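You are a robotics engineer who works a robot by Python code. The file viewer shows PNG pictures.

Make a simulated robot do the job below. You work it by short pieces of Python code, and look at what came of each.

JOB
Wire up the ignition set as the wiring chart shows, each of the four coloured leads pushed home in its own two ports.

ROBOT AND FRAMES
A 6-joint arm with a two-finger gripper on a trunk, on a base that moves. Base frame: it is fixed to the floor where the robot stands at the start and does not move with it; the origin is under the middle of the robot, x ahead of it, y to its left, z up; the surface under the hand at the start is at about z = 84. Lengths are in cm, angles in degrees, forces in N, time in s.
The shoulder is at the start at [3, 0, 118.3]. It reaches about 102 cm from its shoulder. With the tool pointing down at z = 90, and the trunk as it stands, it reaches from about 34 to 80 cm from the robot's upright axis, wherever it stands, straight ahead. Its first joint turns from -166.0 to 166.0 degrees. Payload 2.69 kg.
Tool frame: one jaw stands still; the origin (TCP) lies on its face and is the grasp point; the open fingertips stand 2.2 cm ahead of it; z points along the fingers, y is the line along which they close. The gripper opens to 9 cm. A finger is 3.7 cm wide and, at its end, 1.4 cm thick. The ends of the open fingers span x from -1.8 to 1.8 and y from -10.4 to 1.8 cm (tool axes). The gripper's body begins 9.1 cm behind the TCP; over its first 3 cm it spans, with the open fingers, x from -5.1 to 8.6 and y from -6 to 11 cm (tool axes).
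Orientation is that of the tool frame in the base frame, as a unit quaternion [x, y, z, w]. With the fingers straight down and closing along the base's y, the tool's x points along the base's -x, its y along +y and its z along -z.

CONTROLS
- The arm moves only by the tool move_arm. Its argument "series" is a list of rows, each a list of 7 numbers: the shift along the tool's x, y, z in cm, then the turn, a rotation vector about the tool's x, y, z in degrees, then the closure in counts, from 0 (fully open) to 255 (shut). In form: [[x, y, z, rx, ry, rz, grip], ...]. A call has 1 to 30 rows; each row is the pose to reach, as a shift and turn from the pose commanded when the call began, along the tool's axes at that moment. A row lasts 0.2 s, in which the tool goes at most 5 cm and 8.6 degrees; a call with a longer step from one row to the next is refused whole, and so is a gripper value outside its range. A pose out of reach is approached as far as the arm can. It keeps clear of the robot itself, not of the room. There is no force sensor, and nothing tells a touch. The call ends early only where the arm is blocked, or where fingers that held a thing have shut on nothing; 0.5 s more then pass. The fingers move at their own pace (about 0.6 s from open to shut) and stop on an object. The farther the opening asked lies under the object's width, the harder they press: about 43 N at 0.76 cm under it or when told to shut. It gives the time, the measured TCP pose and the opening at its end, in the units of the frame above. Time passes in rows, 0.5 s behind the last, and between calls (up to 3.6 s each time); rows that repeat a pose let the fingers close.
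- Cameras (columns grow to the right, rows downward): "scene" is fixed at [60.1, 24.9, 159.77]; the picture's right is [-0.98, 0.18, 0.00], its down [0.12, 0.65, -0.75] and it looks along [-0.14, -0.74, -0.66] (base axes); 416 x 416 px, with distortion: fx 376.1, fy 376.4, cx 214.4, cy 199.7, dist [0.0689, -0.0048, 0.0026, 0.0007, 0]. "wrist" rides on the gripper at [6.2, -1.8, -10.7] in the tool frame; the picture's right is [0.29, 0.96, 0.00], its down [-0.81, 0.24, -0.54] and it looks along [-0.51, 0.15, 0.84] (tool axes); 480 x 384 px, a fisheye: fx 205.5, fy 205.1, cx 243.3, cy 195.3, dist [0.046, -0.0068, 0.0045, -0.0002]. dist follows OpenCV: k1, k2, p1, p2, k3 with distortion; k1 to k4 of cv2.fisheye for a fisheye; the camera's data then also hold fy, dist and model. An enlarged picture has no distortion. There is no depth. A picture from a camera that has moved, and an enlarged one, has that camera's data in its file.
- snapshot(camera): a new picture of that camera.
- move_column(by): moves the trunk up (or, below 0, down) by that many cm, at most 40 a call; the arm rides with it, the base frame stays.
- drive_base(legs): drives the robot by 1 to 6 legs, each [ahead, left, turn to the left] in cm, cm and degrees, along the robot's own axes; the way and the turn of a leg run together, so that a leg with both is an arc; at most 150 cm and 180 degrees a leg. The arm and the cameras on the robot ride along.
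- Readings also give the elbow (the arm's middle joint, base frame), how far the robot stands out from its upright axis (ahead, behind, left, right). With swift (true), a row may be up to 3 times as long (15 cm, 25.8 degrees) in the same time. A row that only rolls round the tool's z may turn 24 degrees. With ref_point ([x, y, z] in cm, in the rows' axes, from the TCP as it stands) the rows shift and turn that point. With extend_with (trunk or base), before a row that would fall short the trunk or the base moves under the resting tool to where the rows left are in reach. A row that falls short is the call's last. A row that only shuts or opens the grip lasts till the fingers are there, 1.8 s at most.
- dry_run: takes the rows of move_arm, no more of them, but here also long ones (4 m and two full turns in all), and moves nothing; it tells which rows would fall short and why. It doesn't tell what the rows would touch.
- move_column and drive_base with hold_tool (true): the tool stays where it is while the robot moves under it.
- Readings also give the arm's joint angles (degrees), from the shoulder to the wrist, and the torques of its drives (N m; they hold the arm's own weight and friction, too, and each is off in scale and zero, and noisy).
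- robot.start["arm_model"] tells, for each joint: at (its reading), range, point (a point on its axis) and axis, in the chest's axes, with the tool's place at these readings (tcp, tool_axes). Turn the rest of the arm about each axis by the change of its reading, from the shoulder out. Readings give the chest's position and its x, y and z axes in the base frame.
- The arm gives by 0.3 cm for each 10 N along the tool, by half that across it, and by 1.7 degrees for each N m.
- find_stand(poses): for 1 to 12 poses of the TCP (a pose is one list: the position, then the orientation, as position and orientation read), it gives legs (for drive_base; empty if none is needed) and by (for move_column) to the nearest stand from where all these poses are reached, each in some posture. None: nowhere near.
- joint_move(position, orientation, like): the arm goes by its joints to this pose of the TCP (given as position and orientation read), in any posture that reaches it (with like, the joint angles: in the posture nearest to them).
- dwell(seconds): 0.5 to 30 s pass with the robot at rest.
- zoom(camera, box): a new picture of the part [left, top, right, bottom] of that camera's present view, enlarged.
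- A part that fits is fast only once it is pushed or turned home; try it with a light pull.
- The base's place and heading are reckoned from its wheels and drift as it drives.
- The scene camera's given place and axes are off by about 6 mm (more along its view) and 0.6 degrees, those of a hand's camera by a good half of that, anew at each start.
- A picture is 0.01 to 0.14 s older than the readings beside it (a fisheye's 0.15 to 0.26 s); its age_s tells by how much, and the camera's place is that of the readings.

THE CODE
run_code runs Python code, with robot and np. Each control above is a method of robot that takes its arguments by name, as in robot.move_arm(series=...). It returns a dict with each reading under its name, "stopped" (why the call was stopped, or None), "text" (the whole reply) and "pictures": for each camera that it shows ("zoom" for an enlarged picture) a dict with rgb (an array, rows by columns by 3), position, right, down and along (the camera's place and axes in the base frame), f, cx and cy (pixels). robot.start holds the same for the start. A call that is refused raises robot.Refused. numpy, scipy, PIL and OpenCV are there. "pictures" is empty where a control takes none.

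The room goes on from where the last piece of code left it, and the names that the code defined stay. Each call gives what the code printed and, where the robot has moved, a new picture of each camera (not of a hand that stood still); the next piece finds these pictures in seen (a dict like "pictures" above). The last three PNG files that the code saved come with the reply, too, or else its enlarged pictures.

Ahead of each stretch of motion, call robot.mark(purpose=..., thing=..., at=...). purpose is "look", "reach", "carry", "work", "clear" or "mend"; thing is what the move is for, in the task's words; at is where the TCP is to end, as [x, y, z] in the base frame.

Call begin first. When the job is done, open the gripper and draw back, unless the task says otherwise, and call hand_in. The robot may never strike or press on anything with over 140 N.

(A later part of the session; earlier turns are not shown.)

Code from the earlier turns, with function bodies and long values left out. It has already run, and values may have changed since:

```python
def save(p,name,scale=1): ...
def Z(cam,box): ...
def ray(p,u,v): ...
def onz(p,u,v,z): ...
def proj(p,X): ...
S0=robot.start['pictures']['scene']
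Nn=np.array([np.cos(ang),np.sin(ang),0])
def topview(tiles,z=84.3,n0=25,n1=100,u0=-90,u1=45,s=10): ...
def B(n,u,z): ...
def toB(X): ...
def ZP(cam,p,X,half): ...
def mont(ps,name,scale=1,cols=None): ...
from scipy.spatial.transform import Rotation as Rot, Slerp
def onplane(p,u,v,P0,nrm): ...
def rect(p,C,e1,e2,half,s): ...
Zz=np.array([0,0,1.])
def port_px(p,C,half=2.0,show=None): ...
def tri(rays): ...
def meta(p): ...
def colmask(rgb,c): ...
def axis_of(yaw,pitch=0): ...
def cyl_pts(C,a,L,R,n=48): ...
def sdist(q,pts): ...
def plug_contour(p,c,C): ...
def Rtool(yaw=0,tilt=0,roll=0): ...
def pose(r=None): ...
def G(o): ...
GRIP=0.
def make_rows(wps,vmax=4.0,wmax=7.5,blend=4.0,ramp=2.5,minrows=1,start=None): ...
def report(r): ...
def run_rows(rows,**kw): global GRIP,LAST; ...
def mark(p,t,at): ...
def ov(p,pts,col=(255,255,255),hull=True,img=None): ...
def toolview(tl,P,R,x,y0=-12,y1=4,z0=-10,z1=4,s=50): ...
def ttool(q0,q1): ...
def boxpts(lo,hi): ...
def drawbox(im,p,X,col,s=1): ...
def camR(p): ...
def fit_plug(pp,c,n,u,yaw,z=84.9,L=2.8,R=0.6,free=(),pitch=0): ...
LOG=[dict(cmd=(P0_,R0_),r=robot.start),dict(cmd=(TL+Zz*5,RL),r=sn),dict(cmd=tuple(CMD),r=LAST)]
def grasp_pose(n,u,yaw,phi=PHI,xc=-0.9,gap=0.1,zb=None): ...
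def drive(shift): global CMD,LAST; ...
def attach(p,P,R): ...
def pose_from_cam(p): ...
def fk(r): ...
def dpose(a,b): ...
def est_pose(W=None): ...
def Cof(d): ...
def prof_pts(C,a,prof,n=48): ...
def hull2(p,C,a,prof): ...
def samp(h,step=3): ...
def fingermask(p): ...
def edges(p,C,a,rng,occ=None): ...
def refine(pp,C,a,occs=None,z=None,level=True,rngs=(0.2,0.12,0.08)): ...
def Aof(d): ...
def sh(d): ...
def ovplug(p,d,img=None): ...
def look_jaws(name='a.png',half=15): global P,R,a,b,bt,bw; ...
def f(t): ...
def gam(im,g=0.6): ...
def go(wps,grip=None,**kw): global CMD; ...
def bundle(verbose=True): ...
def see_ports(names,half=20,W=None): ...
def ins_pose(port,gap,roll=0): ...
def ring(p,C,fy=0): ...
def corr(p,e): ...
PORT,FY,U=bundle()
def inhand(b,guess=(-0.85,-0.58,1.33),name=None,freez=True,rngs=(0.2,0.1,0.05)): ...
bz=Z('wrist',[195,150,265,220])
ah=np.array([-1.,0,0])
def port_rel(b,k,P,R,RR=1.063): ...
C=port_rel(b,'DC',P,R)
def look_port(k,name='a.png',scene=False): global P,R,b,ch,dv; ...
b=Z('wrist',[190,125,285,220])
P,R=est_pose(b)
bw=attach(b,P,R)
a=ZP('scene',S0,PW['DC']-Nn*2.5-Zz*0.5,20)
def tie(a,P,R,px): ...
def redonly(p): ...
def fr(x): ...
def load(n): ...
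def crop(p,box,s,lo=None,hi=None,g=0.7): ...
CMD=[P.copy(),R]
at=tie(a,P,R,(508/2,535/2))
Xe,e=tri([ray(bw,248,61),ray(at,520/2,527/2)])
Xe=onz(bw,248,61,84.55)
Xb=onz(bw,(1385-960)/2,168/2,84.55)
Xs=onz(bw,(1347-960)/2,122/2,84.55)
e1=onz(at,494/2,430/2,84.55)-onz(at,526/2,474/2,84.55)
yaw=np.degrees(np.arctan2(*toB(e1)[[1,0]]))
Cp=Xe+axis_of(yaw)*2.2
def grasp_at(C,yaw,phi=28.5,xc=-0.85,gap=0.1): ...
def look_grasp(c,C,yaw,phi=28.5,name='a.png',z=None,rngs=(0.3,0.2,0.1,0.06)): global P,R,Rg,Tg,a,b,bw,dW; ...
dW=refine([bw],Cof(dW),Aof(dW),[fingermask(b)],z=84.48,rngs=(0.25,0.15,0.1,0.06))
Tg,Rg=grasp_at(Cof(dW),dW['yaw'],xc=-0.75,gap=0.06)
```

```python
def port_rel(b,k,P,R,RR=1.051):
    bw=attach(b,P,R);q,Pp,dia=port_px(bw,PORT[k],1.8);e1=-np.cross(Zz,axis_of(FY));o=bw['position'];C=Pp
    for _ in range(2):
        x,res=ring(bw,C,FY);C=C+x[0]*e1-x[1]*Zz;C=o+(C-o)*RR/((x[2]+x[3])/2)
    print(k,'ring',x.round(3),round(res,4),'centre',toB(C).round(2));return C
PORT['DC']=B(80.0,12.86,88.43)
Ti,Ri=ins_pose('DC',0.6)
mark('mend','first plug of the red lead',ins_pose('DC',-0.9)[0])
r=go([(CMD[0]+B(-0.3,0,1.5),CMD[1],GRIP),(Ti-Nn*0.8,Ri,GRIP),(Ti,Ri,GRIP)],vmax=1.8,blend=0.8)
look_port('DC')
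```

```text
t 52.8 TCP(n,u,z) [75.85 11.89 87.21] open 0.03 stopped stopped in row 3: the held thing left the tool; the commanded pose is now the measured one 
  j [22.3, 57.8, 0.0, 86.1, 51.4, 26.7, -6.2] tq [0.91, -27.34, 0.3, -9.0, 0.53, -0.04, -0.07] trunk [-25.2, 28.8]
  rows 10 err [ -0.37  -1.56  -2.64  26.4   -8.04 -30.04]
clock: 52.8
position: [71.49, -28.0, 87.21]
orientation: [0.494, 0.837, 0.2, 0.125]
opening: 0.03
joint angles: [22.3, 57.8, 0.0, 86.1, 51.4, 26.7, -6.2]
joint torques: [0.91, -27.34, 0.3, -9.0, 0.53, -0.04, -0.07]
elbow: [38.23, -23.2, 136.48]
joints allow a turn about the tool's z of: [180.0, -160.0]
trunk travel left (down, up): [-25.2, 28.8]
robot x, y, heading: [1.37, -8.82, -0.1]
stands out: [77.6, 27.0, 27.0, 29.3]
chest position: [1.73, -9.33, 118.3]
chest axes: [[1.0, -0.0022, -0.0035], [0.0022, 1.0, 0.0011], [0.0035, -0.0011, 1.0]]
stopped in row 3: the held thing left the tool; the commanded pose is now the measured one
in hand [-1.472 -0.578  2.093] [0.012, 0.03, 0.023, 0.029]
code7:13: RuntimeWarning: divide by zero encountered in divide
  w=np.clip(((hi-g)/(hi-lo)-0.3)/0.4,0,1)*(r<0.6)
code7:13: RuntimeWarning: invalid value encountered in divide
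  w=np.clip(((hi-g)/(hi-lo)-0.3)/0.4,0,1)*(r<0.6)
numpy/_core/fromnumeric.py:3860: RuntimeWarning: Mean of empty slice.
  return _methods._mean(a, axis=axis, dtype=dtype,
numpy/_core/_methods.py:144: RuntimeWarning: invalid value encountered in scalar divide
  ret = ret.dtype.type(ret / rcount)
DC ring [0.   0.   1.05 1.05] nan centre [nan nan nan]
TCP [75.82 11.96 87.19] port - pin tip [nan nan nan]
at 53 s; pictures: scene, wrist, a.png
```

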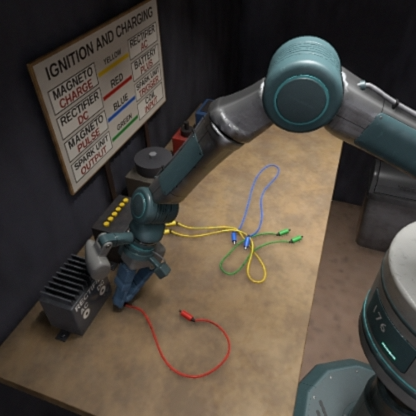

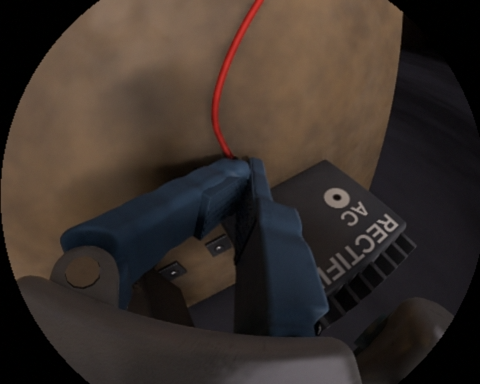

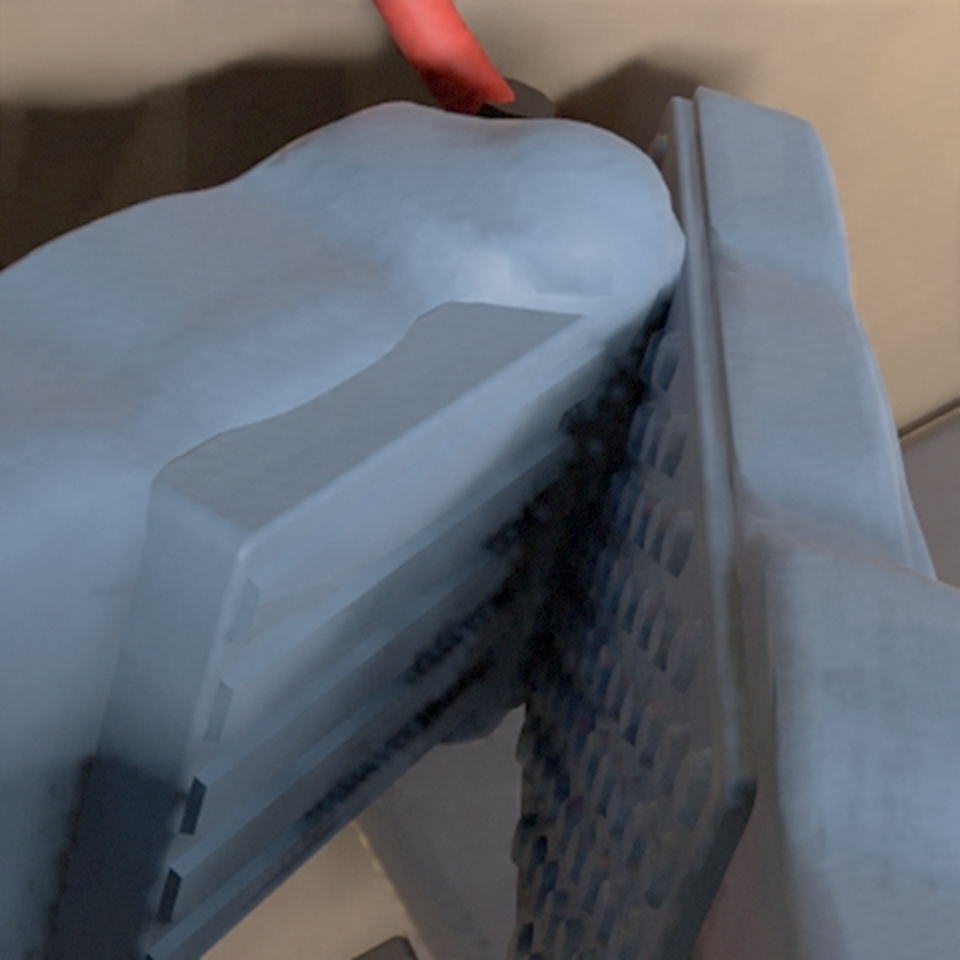

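```python
Pg,Rg_=LOG[-2]['cmd'];Pm,Rm=pose(LOG[-2]['r']);Cp=Pm+Rm.apply([-0.884,-0.582,1.42])
CMD=[P.copy(),R]
Tg,Rg=grasp_at(Cp,-32.4,27,gap=0.15)
r=go([(Tg+Zz*1.0,Rg,GRIP)],vmax=1.5,grip=G(1.55))
look_grasp('R',Cp,-32.4,27)
```

```text
t 53.7 TCP(n,u,z) [76.39 12.12 86.99] open 1.59 stopped None 
  j [22.1, 58.5, 0.0, 84.6, 49.0, 26.8, -2.0] tq [0.73, -28.11, -0.03, -9.65, 0.46, -0.08, -0.05] trunk [-25.2, 28.8]
  rows 3 err [-0.03  0.   -0.06 -0.28 -0.05 -0.02]
{'n': 76.949, 'u': 11.417, 'z': 84.495, 'yaw': -33.373, 'pitch': 0.0, 'res': 0.002, 'N': 68.0} TCP [76.36 12.08 87.  ] to go [-0.11 -0.18 -1.04  0.28  0.09 -0.95]
at 54 s; pictures: scene, wrist, a.png
```

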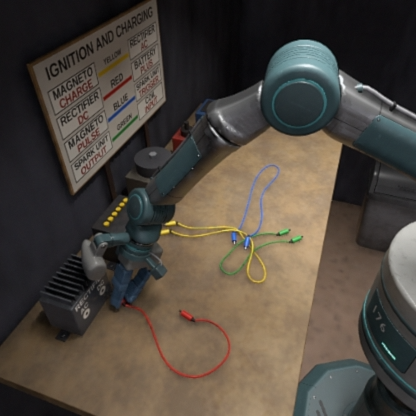

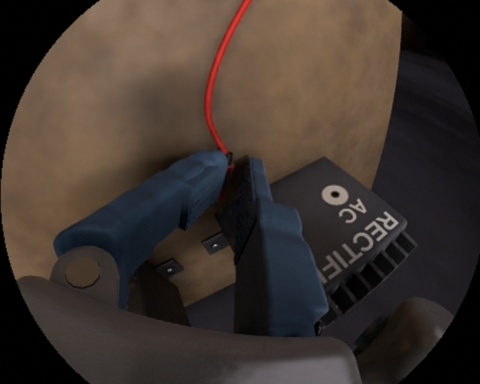

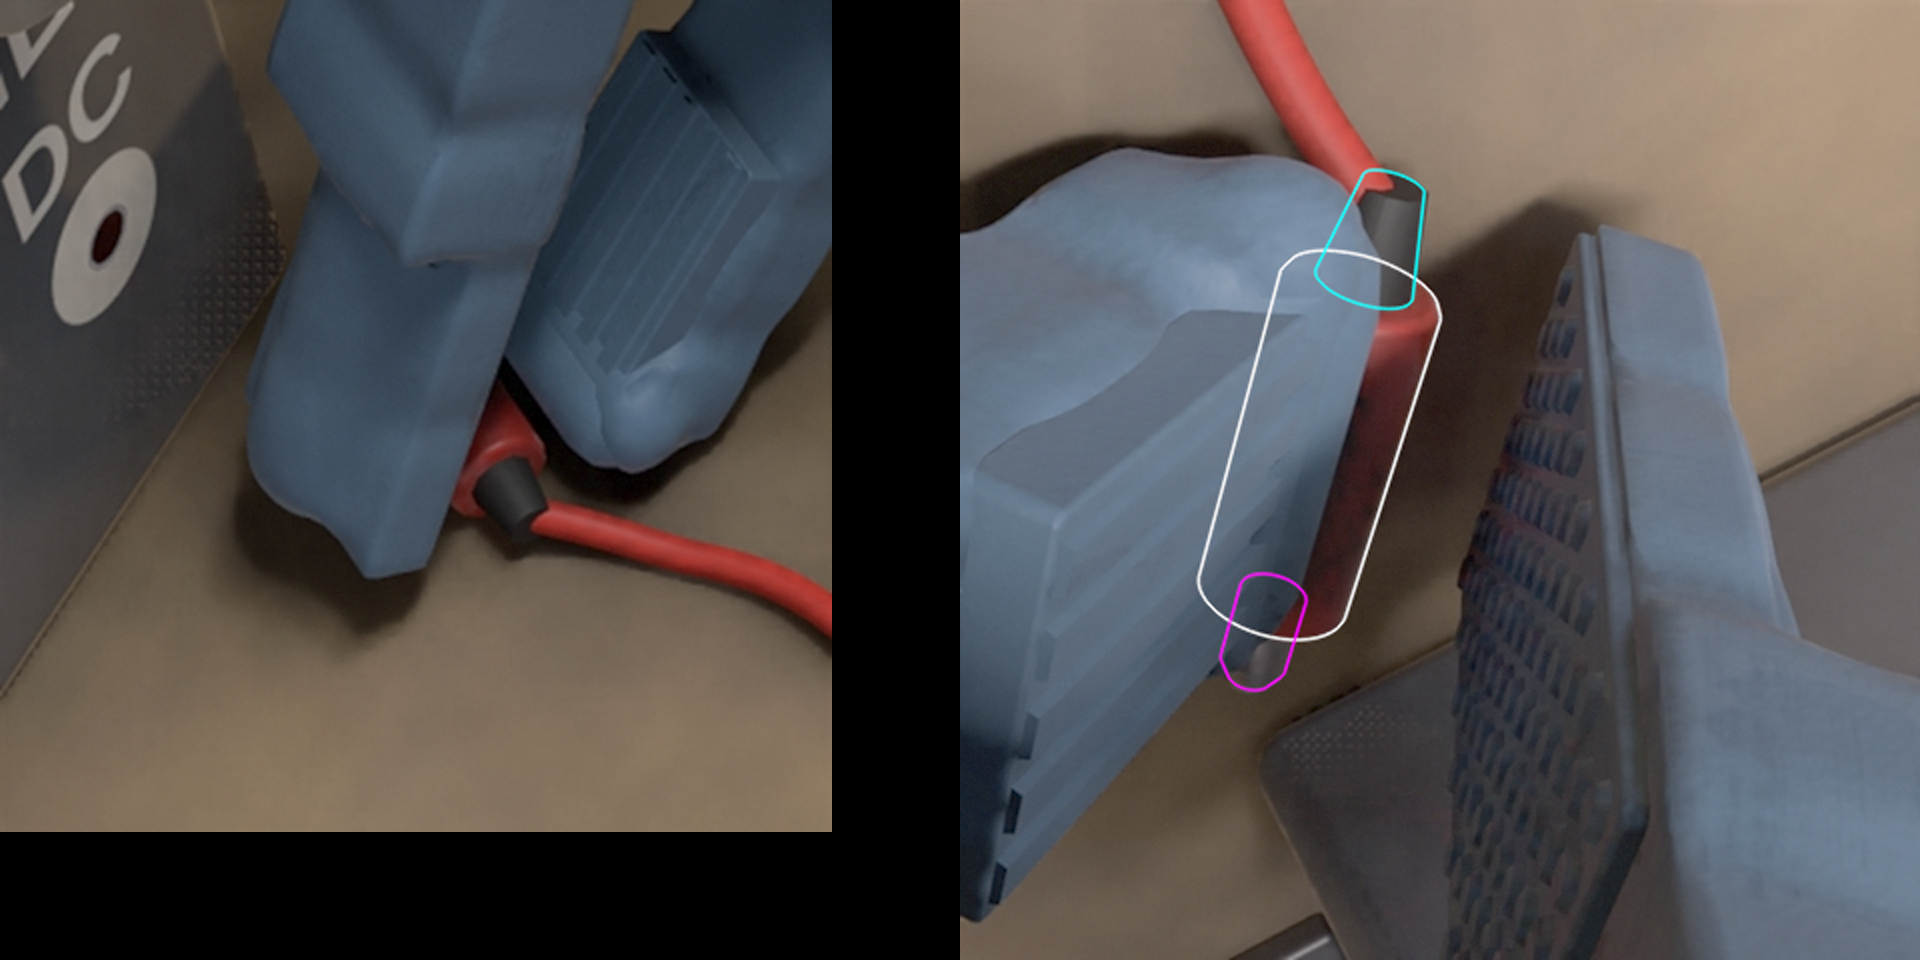

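```python
look_grasp('R',Cof(dW),dW['yaw'],27)
```

```text
{'n': 76.938, 'u': 11.415, 'z': 84.507, 'yaw': -33.332, 'pitch': 0.0, 'res': 0.002, 'N': 68.0} TCP [76.36 12.08 87.  ] to go [-0.12 -0.18 -1.03  0.28  0.09 -0.91]
at 54 s; pictures: a.png
```

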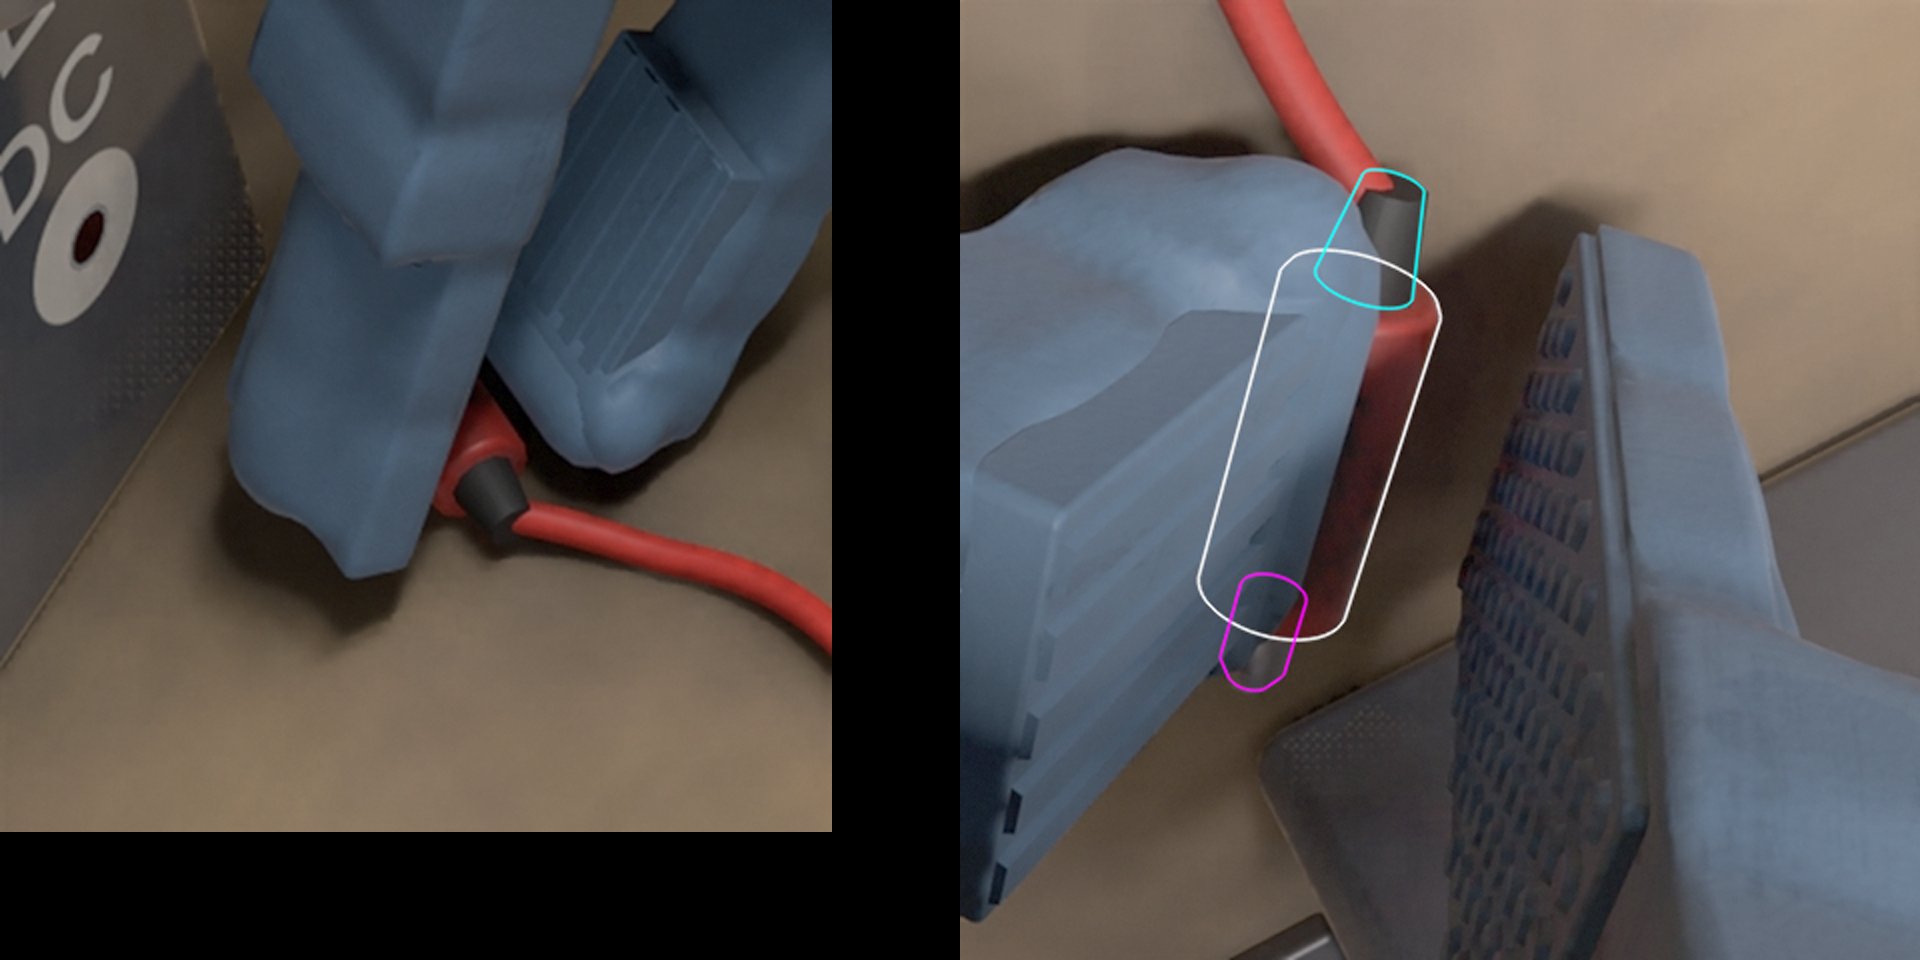

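```python
Tg,Rg=grasp_at(Cof(dW),dW['yaw'],27,xc=-0.78,gap=0.12)
r=go([(CMD[0]+Tg-P-Zz*0.12,Rg*R.inv()*CMD[1],GRIP)],vmax=1.0)
look_grasp('R',Cof(dW),dW['yaw'],27,rngs=(0.2,0.1,0.06));print(R.inv().apply(Cof(dW)-P));c2=inhand(b,R.inv().apply(Cof(dW)-P))
```

```text
t 54.7 TCP(n,u,z) [76.31 11.87 86.48] open 1.44 stopped None 
  j [22.2, 59.3, 0.0, 84.3, 49.7, 26.4, -1.8] tq [0.98, -20.77, 0.01, -7.01, 0.05, -0.12, 0.06] trunk [-25.2, 28.8]
  rows 3 err [-0.06 -0.05  0.58 -0.42  0.07 -0.17]
{'n': 76.879, 'u': 11.37, 'z': 84.526, 'yaw': -34.236, 'pitch': 0.0, 'res': 0.004, 'N': 86.0} TCP [76.23 11.87 86.44] to go [-0.04 -0.01 -0.44  0.15 -0.2  -0.77]
[-0.8263564  -0.91291363  1.67843874]
in hand [-0.827 -0.931  1.636] [0.005, 0.022, 0.008, 0.017]
at 55 s; pictures: scene, wrist, a.png
```

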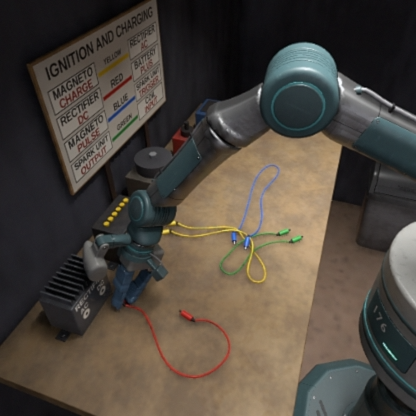

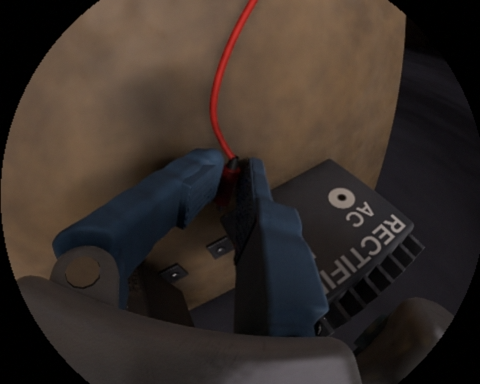

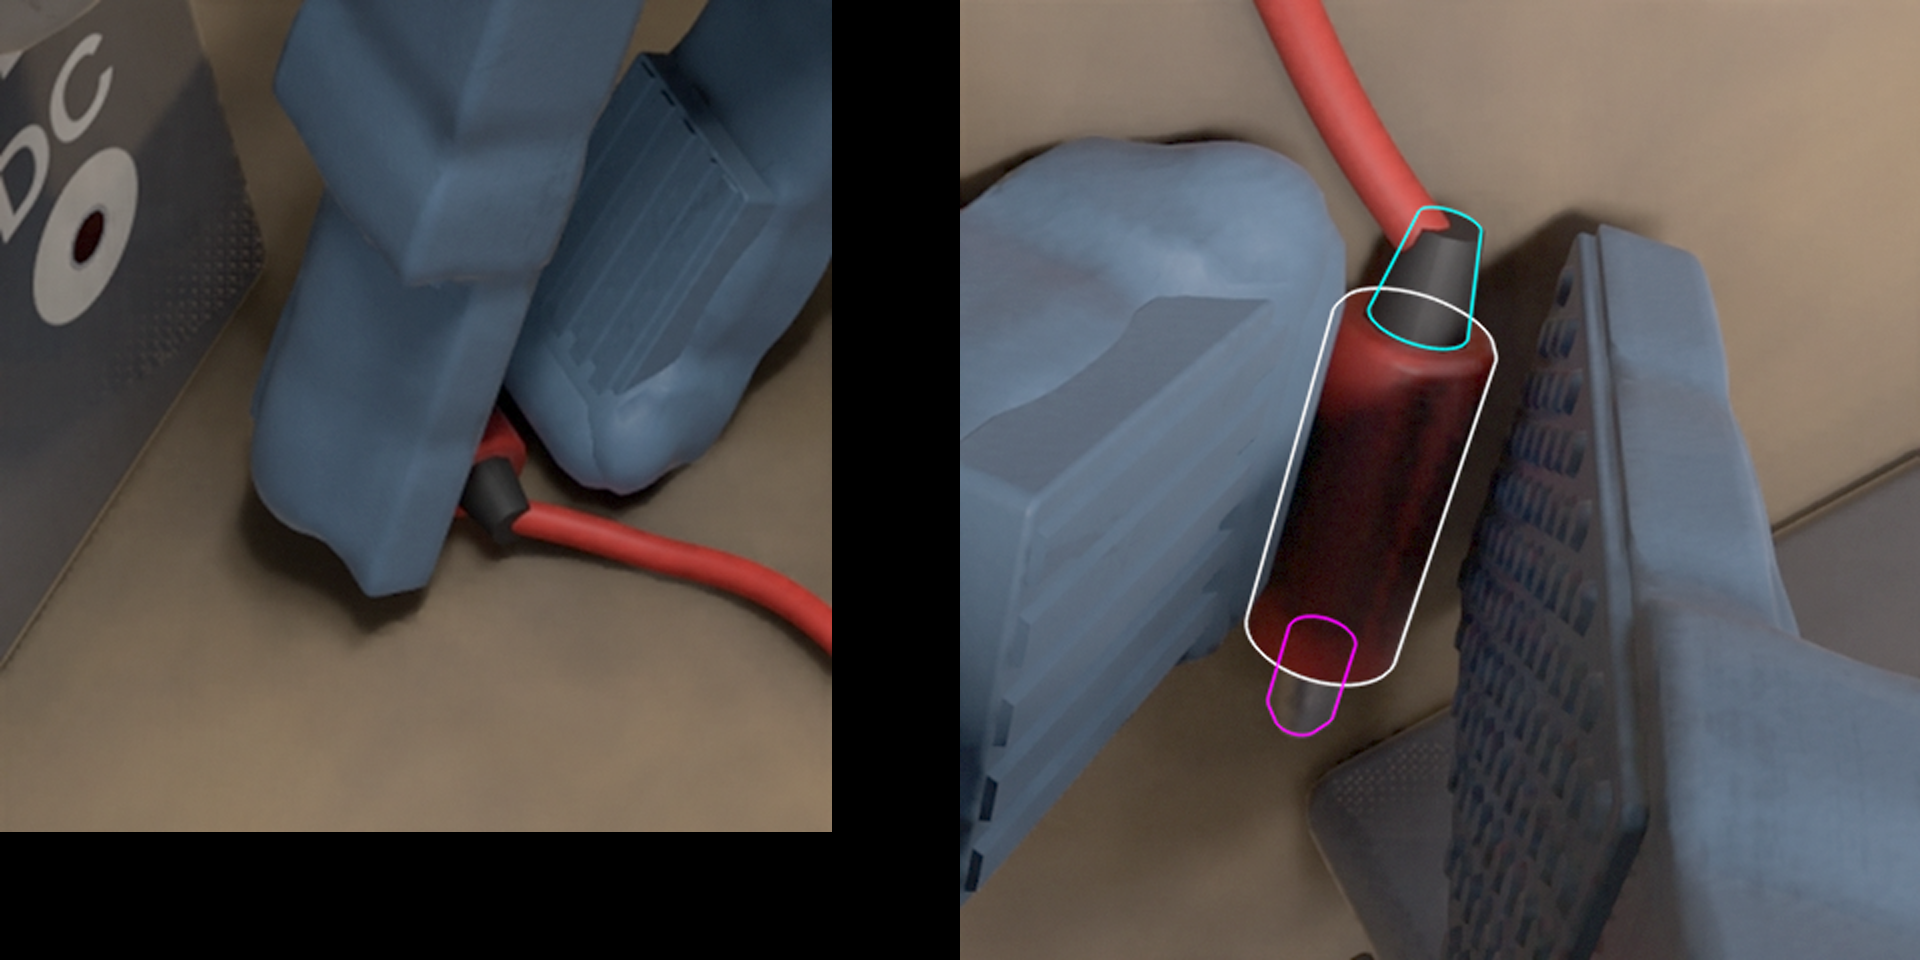

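```python
r=go([(CMD[0],CMD[1],G(1.03))])
look_grasp('R',Cof(dW),dW['yaw'],27,rngs=(0.3,0.2,0.1,0.06));print(R.inv().apply(Cof(dW)-P));c2=inhand(b,R.inv().apply(Cof(dW)-P));print('h',-R.apply(c2)[2])
```

```text
t 55.2 TCP(n,u,z) [76.25 11.91 86.11] open 0.95 stopped None 
  j [22.3, 59.4, 0.0, 84.6, 51.2, 26.2, -3.3] tq [0.26, -24.46, 0.01, -8.85, 0.51, -0.29, -0.08] trunk [-25.2, 28.8]
  rows 1 err [-0.12 -0.01  0.21  0.08 -0.03 -0.35]
{'n': 76.315, 'u': 11.492, 'z': 85.033, 'yaw': -37.781, 'pitch': 0.0, 'res': 0.012, 'N': 73.0} TCP [76.18 11.88 86.07] to go [-0.52  0.15  0.44 -0.32 -0.03 -4.17]
[-0.33336223 -0.68834714  0.80660762]
in hand [-0.828 -0.65   1.428] [0.003, 0.017, 0.013, 0.035]
h 1.5705502857211773
at 55 s; pictures: scene, wrist, a.png
```

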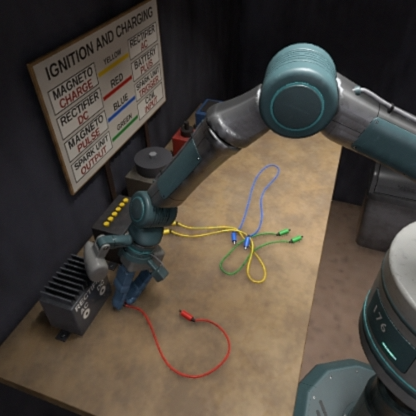

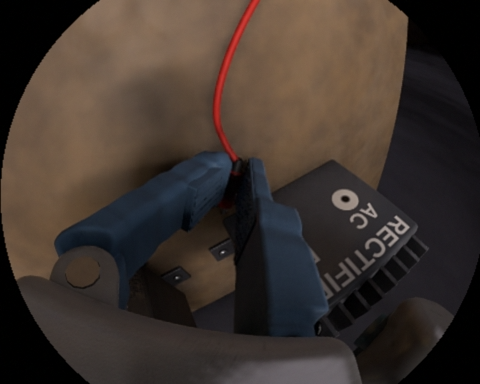

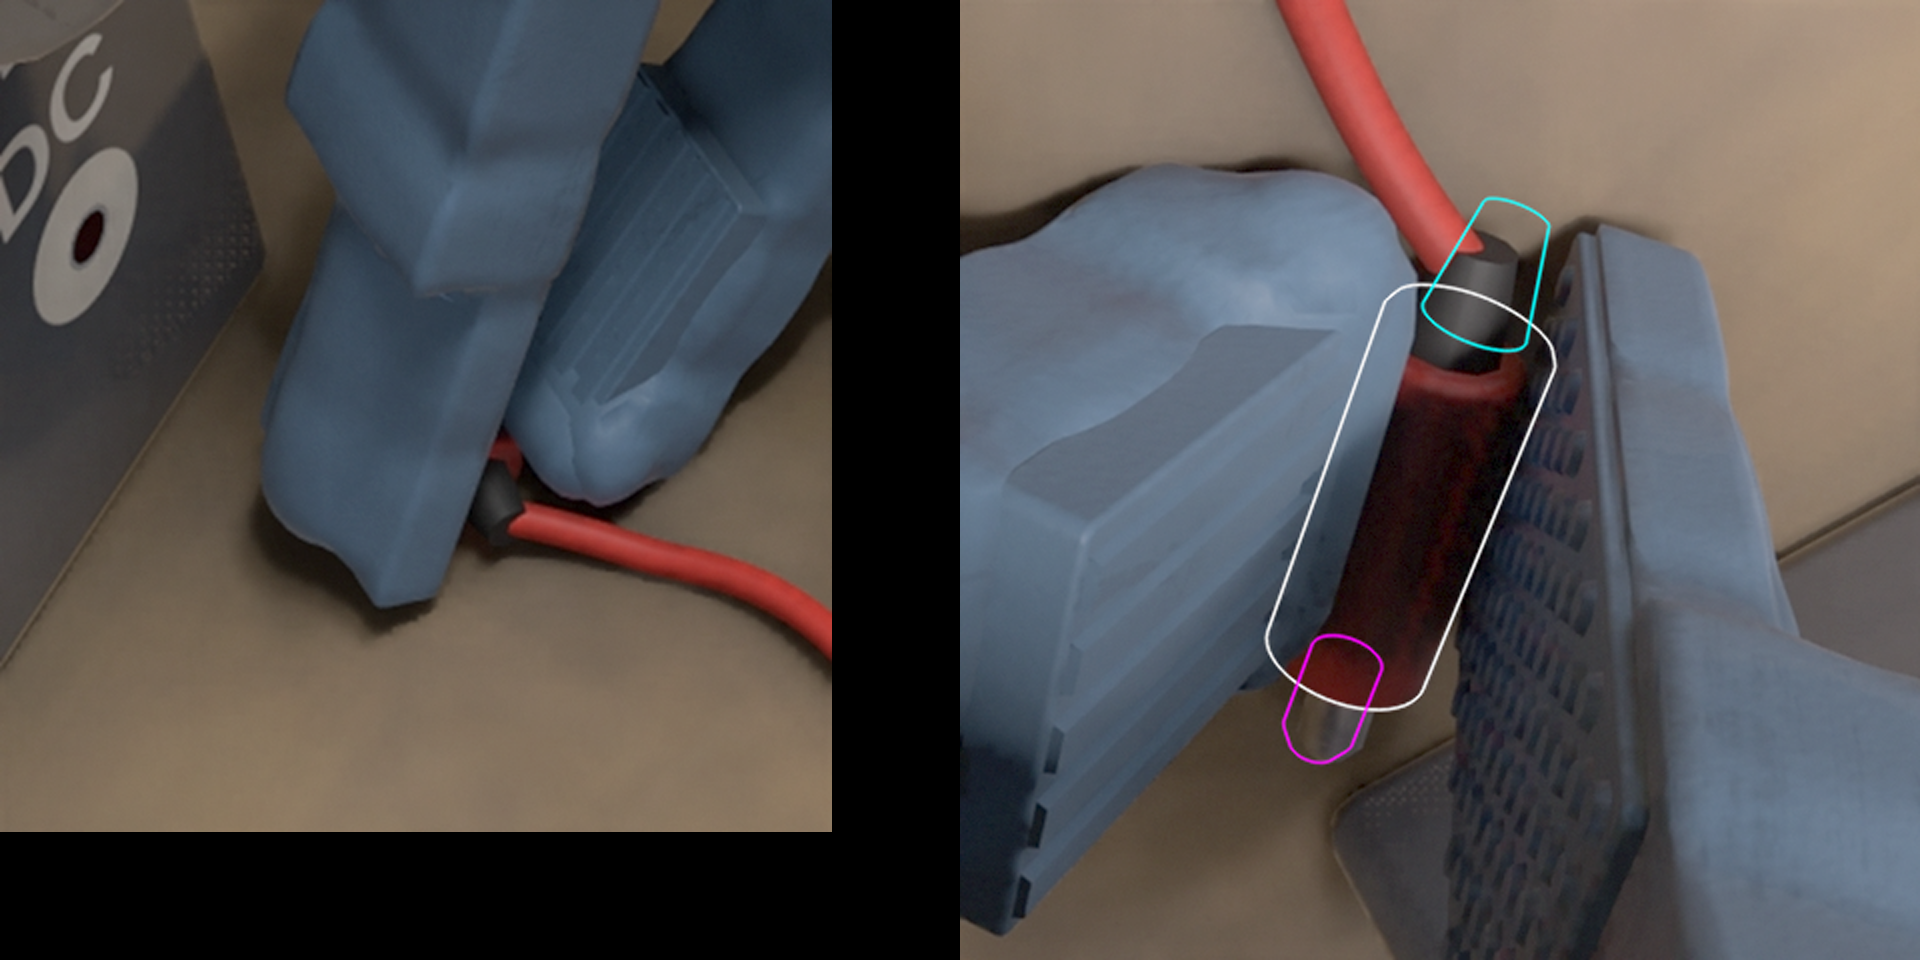

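```python
Cc=CMD[0]+CMD[1].apply(c2);Q=Rot.from_rotvec(np.radians(-4.5)*CMD[1].apply([-1,0,0]))
r=go([(Cc+Q.apply(CMD[0]-Cc)-Zz*0.2,Q*CMD[1],GRIP)],vmax=1.0,wmax=3,grip=G(0.42))
look_jaws(half=22);ch=inhand(b);print('h',-R.apply(ch)[2])
```

```text
t 56.7 TCP(n,u,z) [76.25 11.94 85.97] open 0.88 stopped None 
  j [21.1, 59.9, 0.0, 82.0, 38.7, 27.3, 9.4] tq [0.29, -23.35, 0.17, -7.93, 0.3, -0.31, -0.04] trunk [-25.2, 28.8]
  rows 5 err [-0.19 -0.08  0.27 -0.   -0.32 -0.22]
in hand [-0.79  -0.579  1.255] [0.004, 0.02, 0.009, 0.02]
h 1.38128554884345
at 57 s; pictures: scene, wrist, a.png
```

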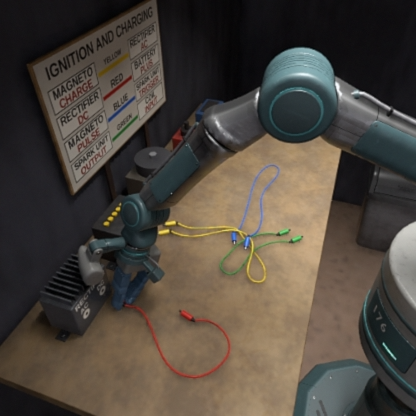

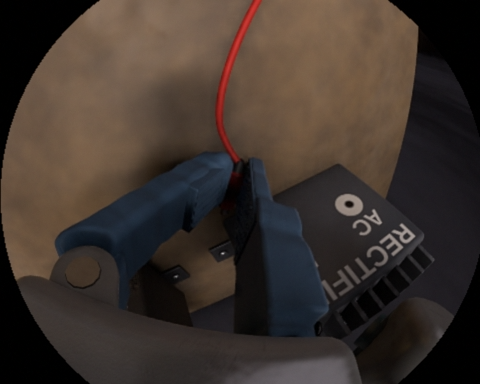

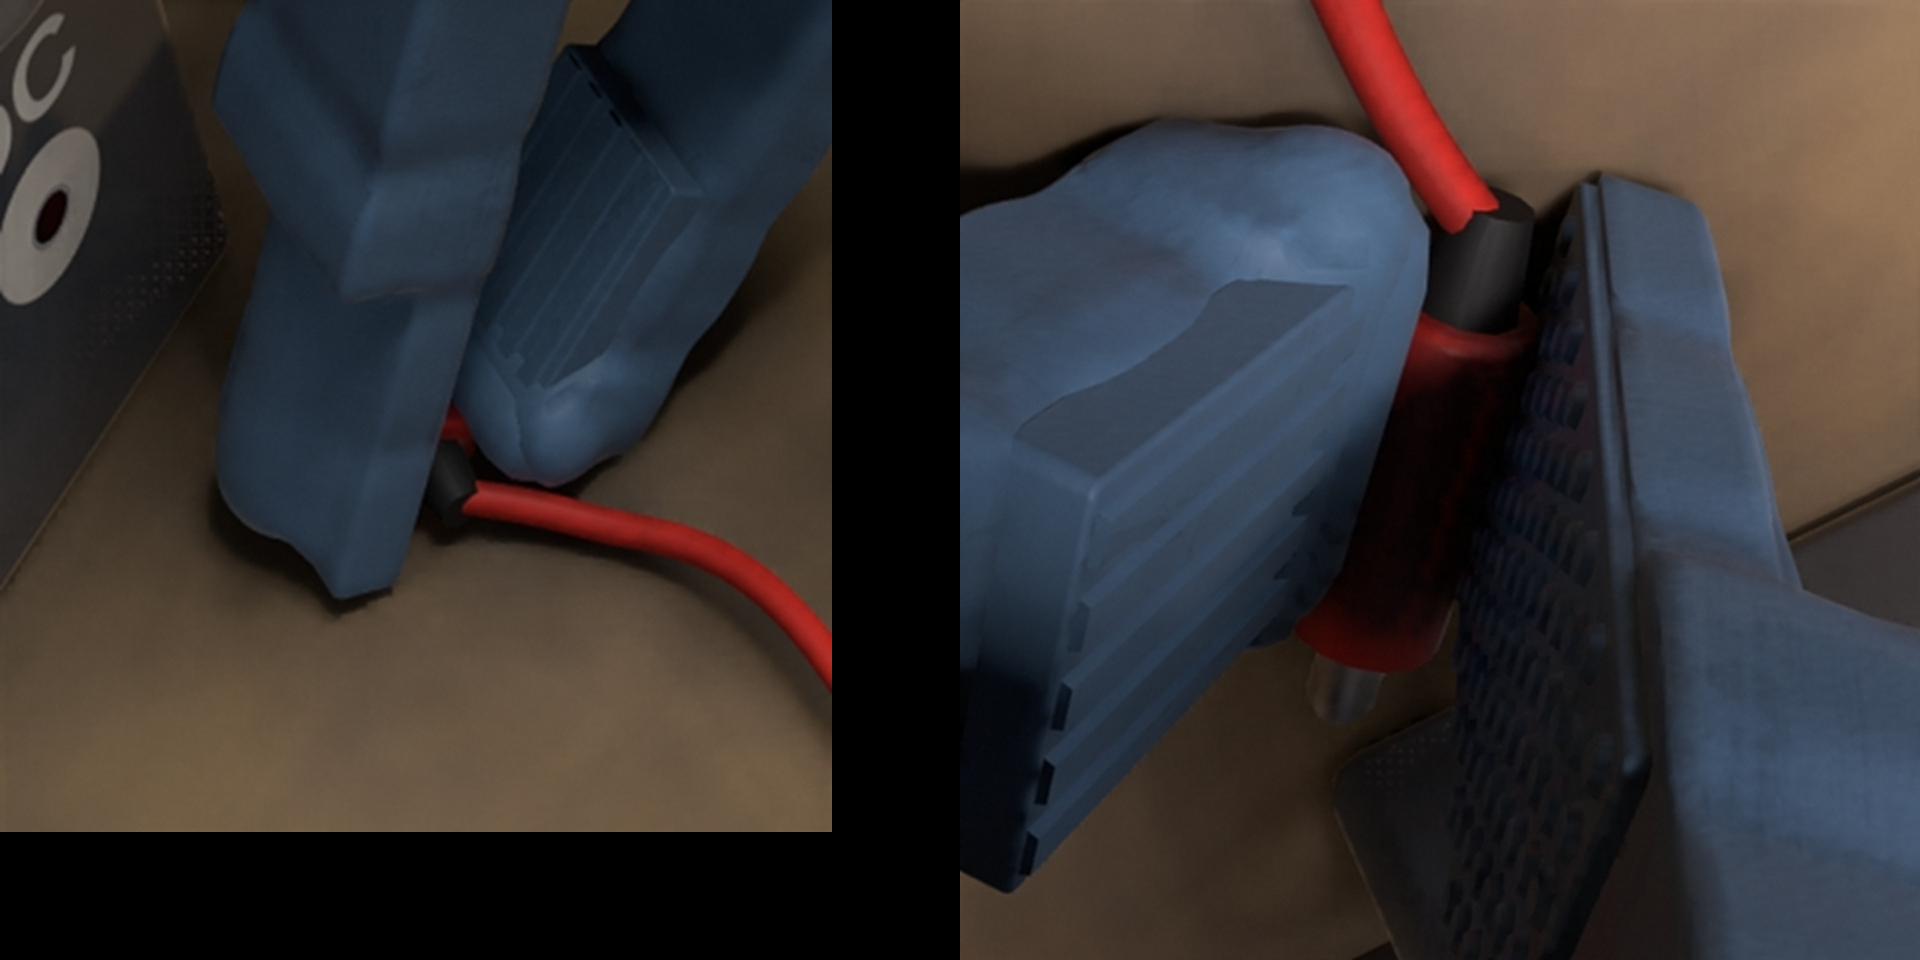

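```python
Ti,Ri=ins_pose('DC',0.55);OFF=B(-0.05,0,-0.03)
r=go([(CMD[0]+B(-0.3,0,1.7),CMD[1],GRIP),(Ti-OFF-Nn*0.8,Ri,GRIP),(Ti-OFF,Ri,GRIP)],vmax=1.6,blend=0.8,ramp=3)
if not r['stopped']:
    look_port('DC');mont([gam(b['rgb']),crop(b,(100,300,260,460),3)],'a.png',2)
```

```text
t 59.1 TCP(n,u,z) [76.44 13.4  89.53] open 0.88 stopped None 
  j [14.4, 62.8, 0.0, 64.4, 0.0, 52.5, 16.1] tq [0.78, -30.57, 0.12, -10.64, 0.2, -0.21, -0.07] trunk [-25.2, 28.8]
  rows 10 err [ 0.03 -0.05 -0.18 -0.14  0.08 -0.16]
in hand [-0.801 -0.589  1.275] [0.004, 0.021, 0.009, 0.012]
DC ring [-1.000e-03  0.000e+00  1.051e+00  1.051e+00] 0.0028 centre [80.01 12.85 88.3 ]
TCP [76.38 13.41 89.56] port - pin tip [ 0.52  0.04 -0.01]
at 59 s; pictures: scene, wrist, a.png
```

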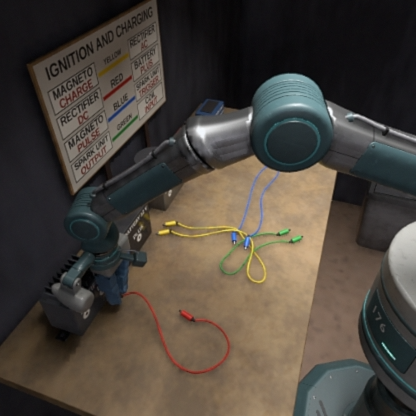

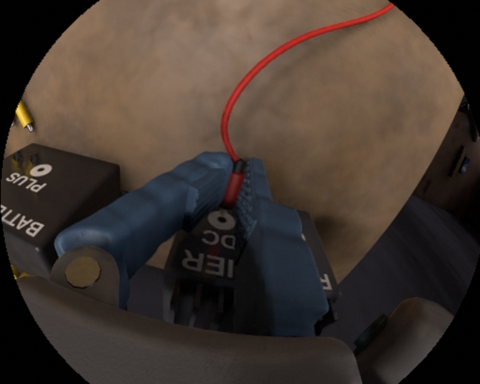

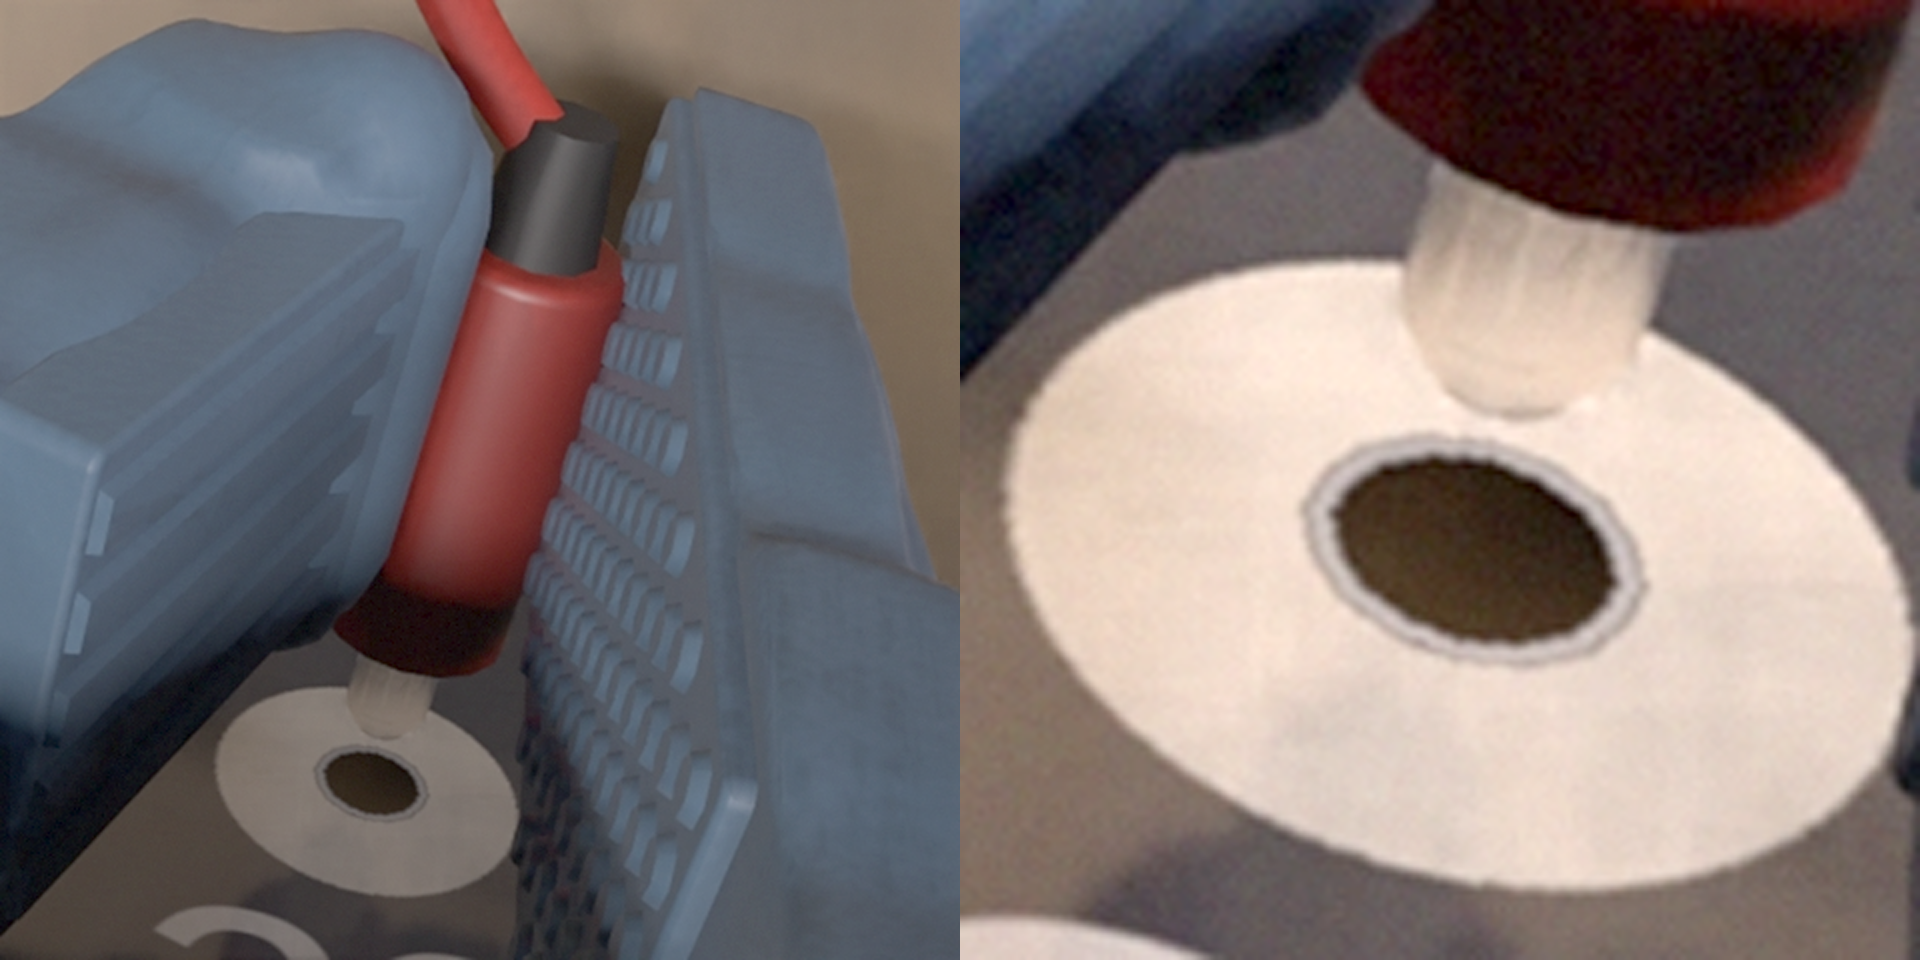

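```python
r=go([(CMD[0]+B(0.36,0.04,0.05),CMD[1],GRIP)],vmax=0.5,minrows=2)
def look_port(k,name='a.png'):
    global b,P,R,ch,dv,bz,C
    b=Z('wrist',[190,150,275,235]);P,R=est_pose(b)
    c2=inhand(b,ch);C=port_rel(b,k,P,R);dv=C-P-R.apply(ch+2.32*ah);print('TCP',toB(P).round(2),'port - pin tip',toB(dv).round(2))
    bz=Z('wrist',[208,198,242,232])
    mont([gam(b['rgb']),crop(bz,(0,0,480,480),1,g=0.6)],name,2)
ch=np.array([-0.798,-0.585,1.27])
look_port('DC')
```

```text
t 60.1 TCP(n,u,z) [76.9  13.51 89.83] open 0.88 stopped None 
  j [14.4, 63.3, 0.0, 63.1, 0.1, 53.2, 16.1] tq [0.58, -29.87, 0.14, -11.33, 0.01, -0.03, 0.01] trunk [-25.2, 28.8]
  rows 3 err [ 0.13  0.02  0.07  0.    0.   -0.16]
in hand [-0.799 -0.587  1.271] [0.005, 0.026, 0.006, 0.014]
DC ring [-0.     0.     1.05   1.052] 0.0047 centre [80.05 12.92 88.43]
TCP [76.77 13.5  89.75] port - pin tip [ 0.17  0.02 -0.05]
at 60 s; pictures: scene, wrist, a.png
```

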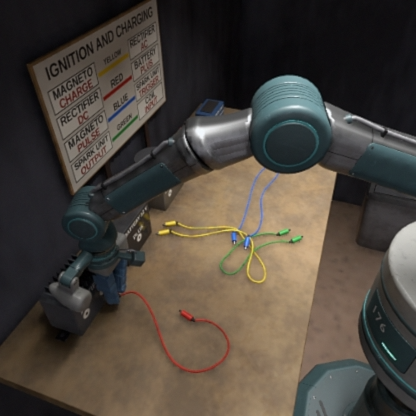

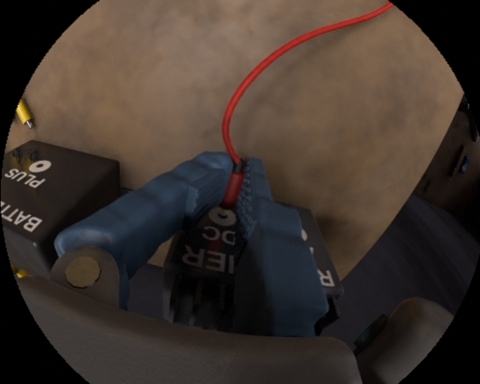

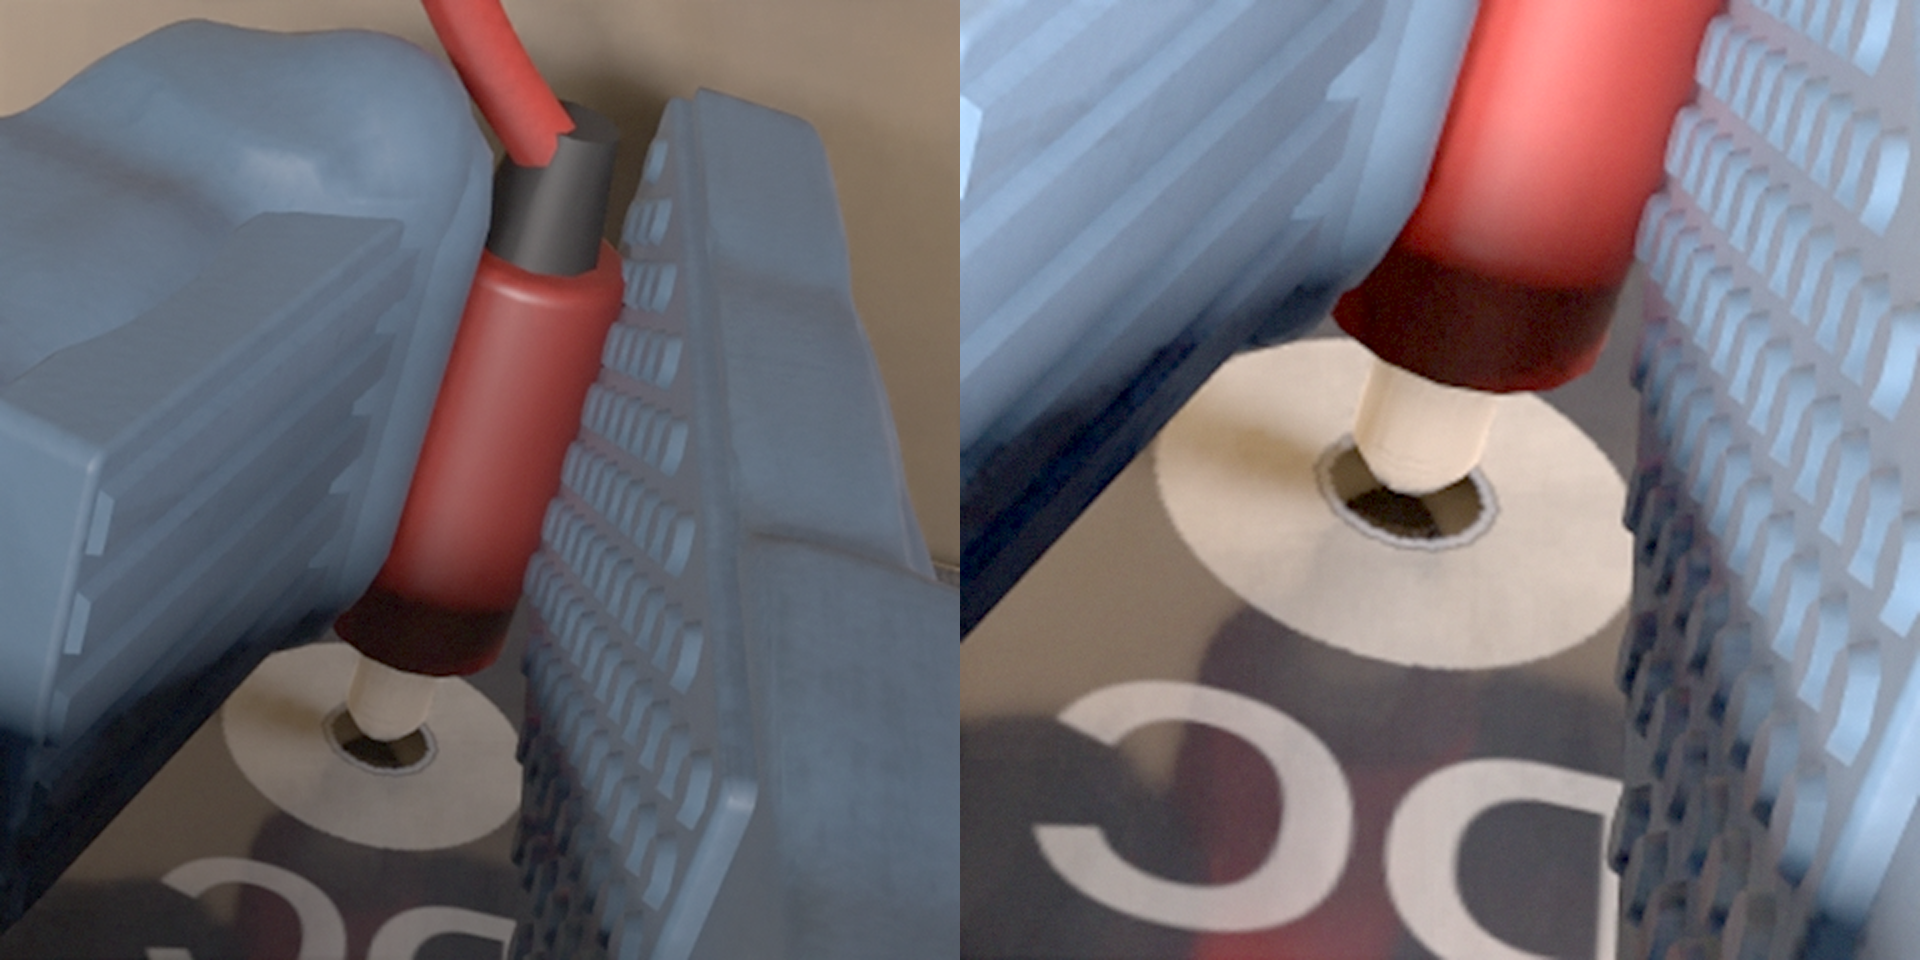

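```python
mark('work','first plug of the red lead',P+Nn*1.1)
r=go([(CMD[0]+B(0.33,0.01,0.0),CMD[1],GRIP)],vmax=0.5,minrows=2)
look_port('DC')
```

```text
t 61.0 TCP(n,u,z) [76.81 13.57 89.76] open 0.88 stopped None 
  j [14.5, 63.8, 0.0, 62.2, 0.1, 53.8, 16.0] tq [1.68, -30.93, -0.11, -12.28, 0.02, -0.45, -0.04] trunk [-25.2, 28.8]
  rows 3 err [-0.29  0.06 -0.   -0.03  0.11 -0.16]
in hand [-0.82  -0.583  1.316] [0.005, 0.016, 0.005, 0.009]
DC ring [ 0.003 -0.012  1.131  1.085] 0.0826 centre [78.47 12.89 89.34]
TCP [76.88 13.5  89.71] port - pin tip [-1.52 -0.01  0.9 ]
at 61 s; pictures: scene, wrist, a.png
```

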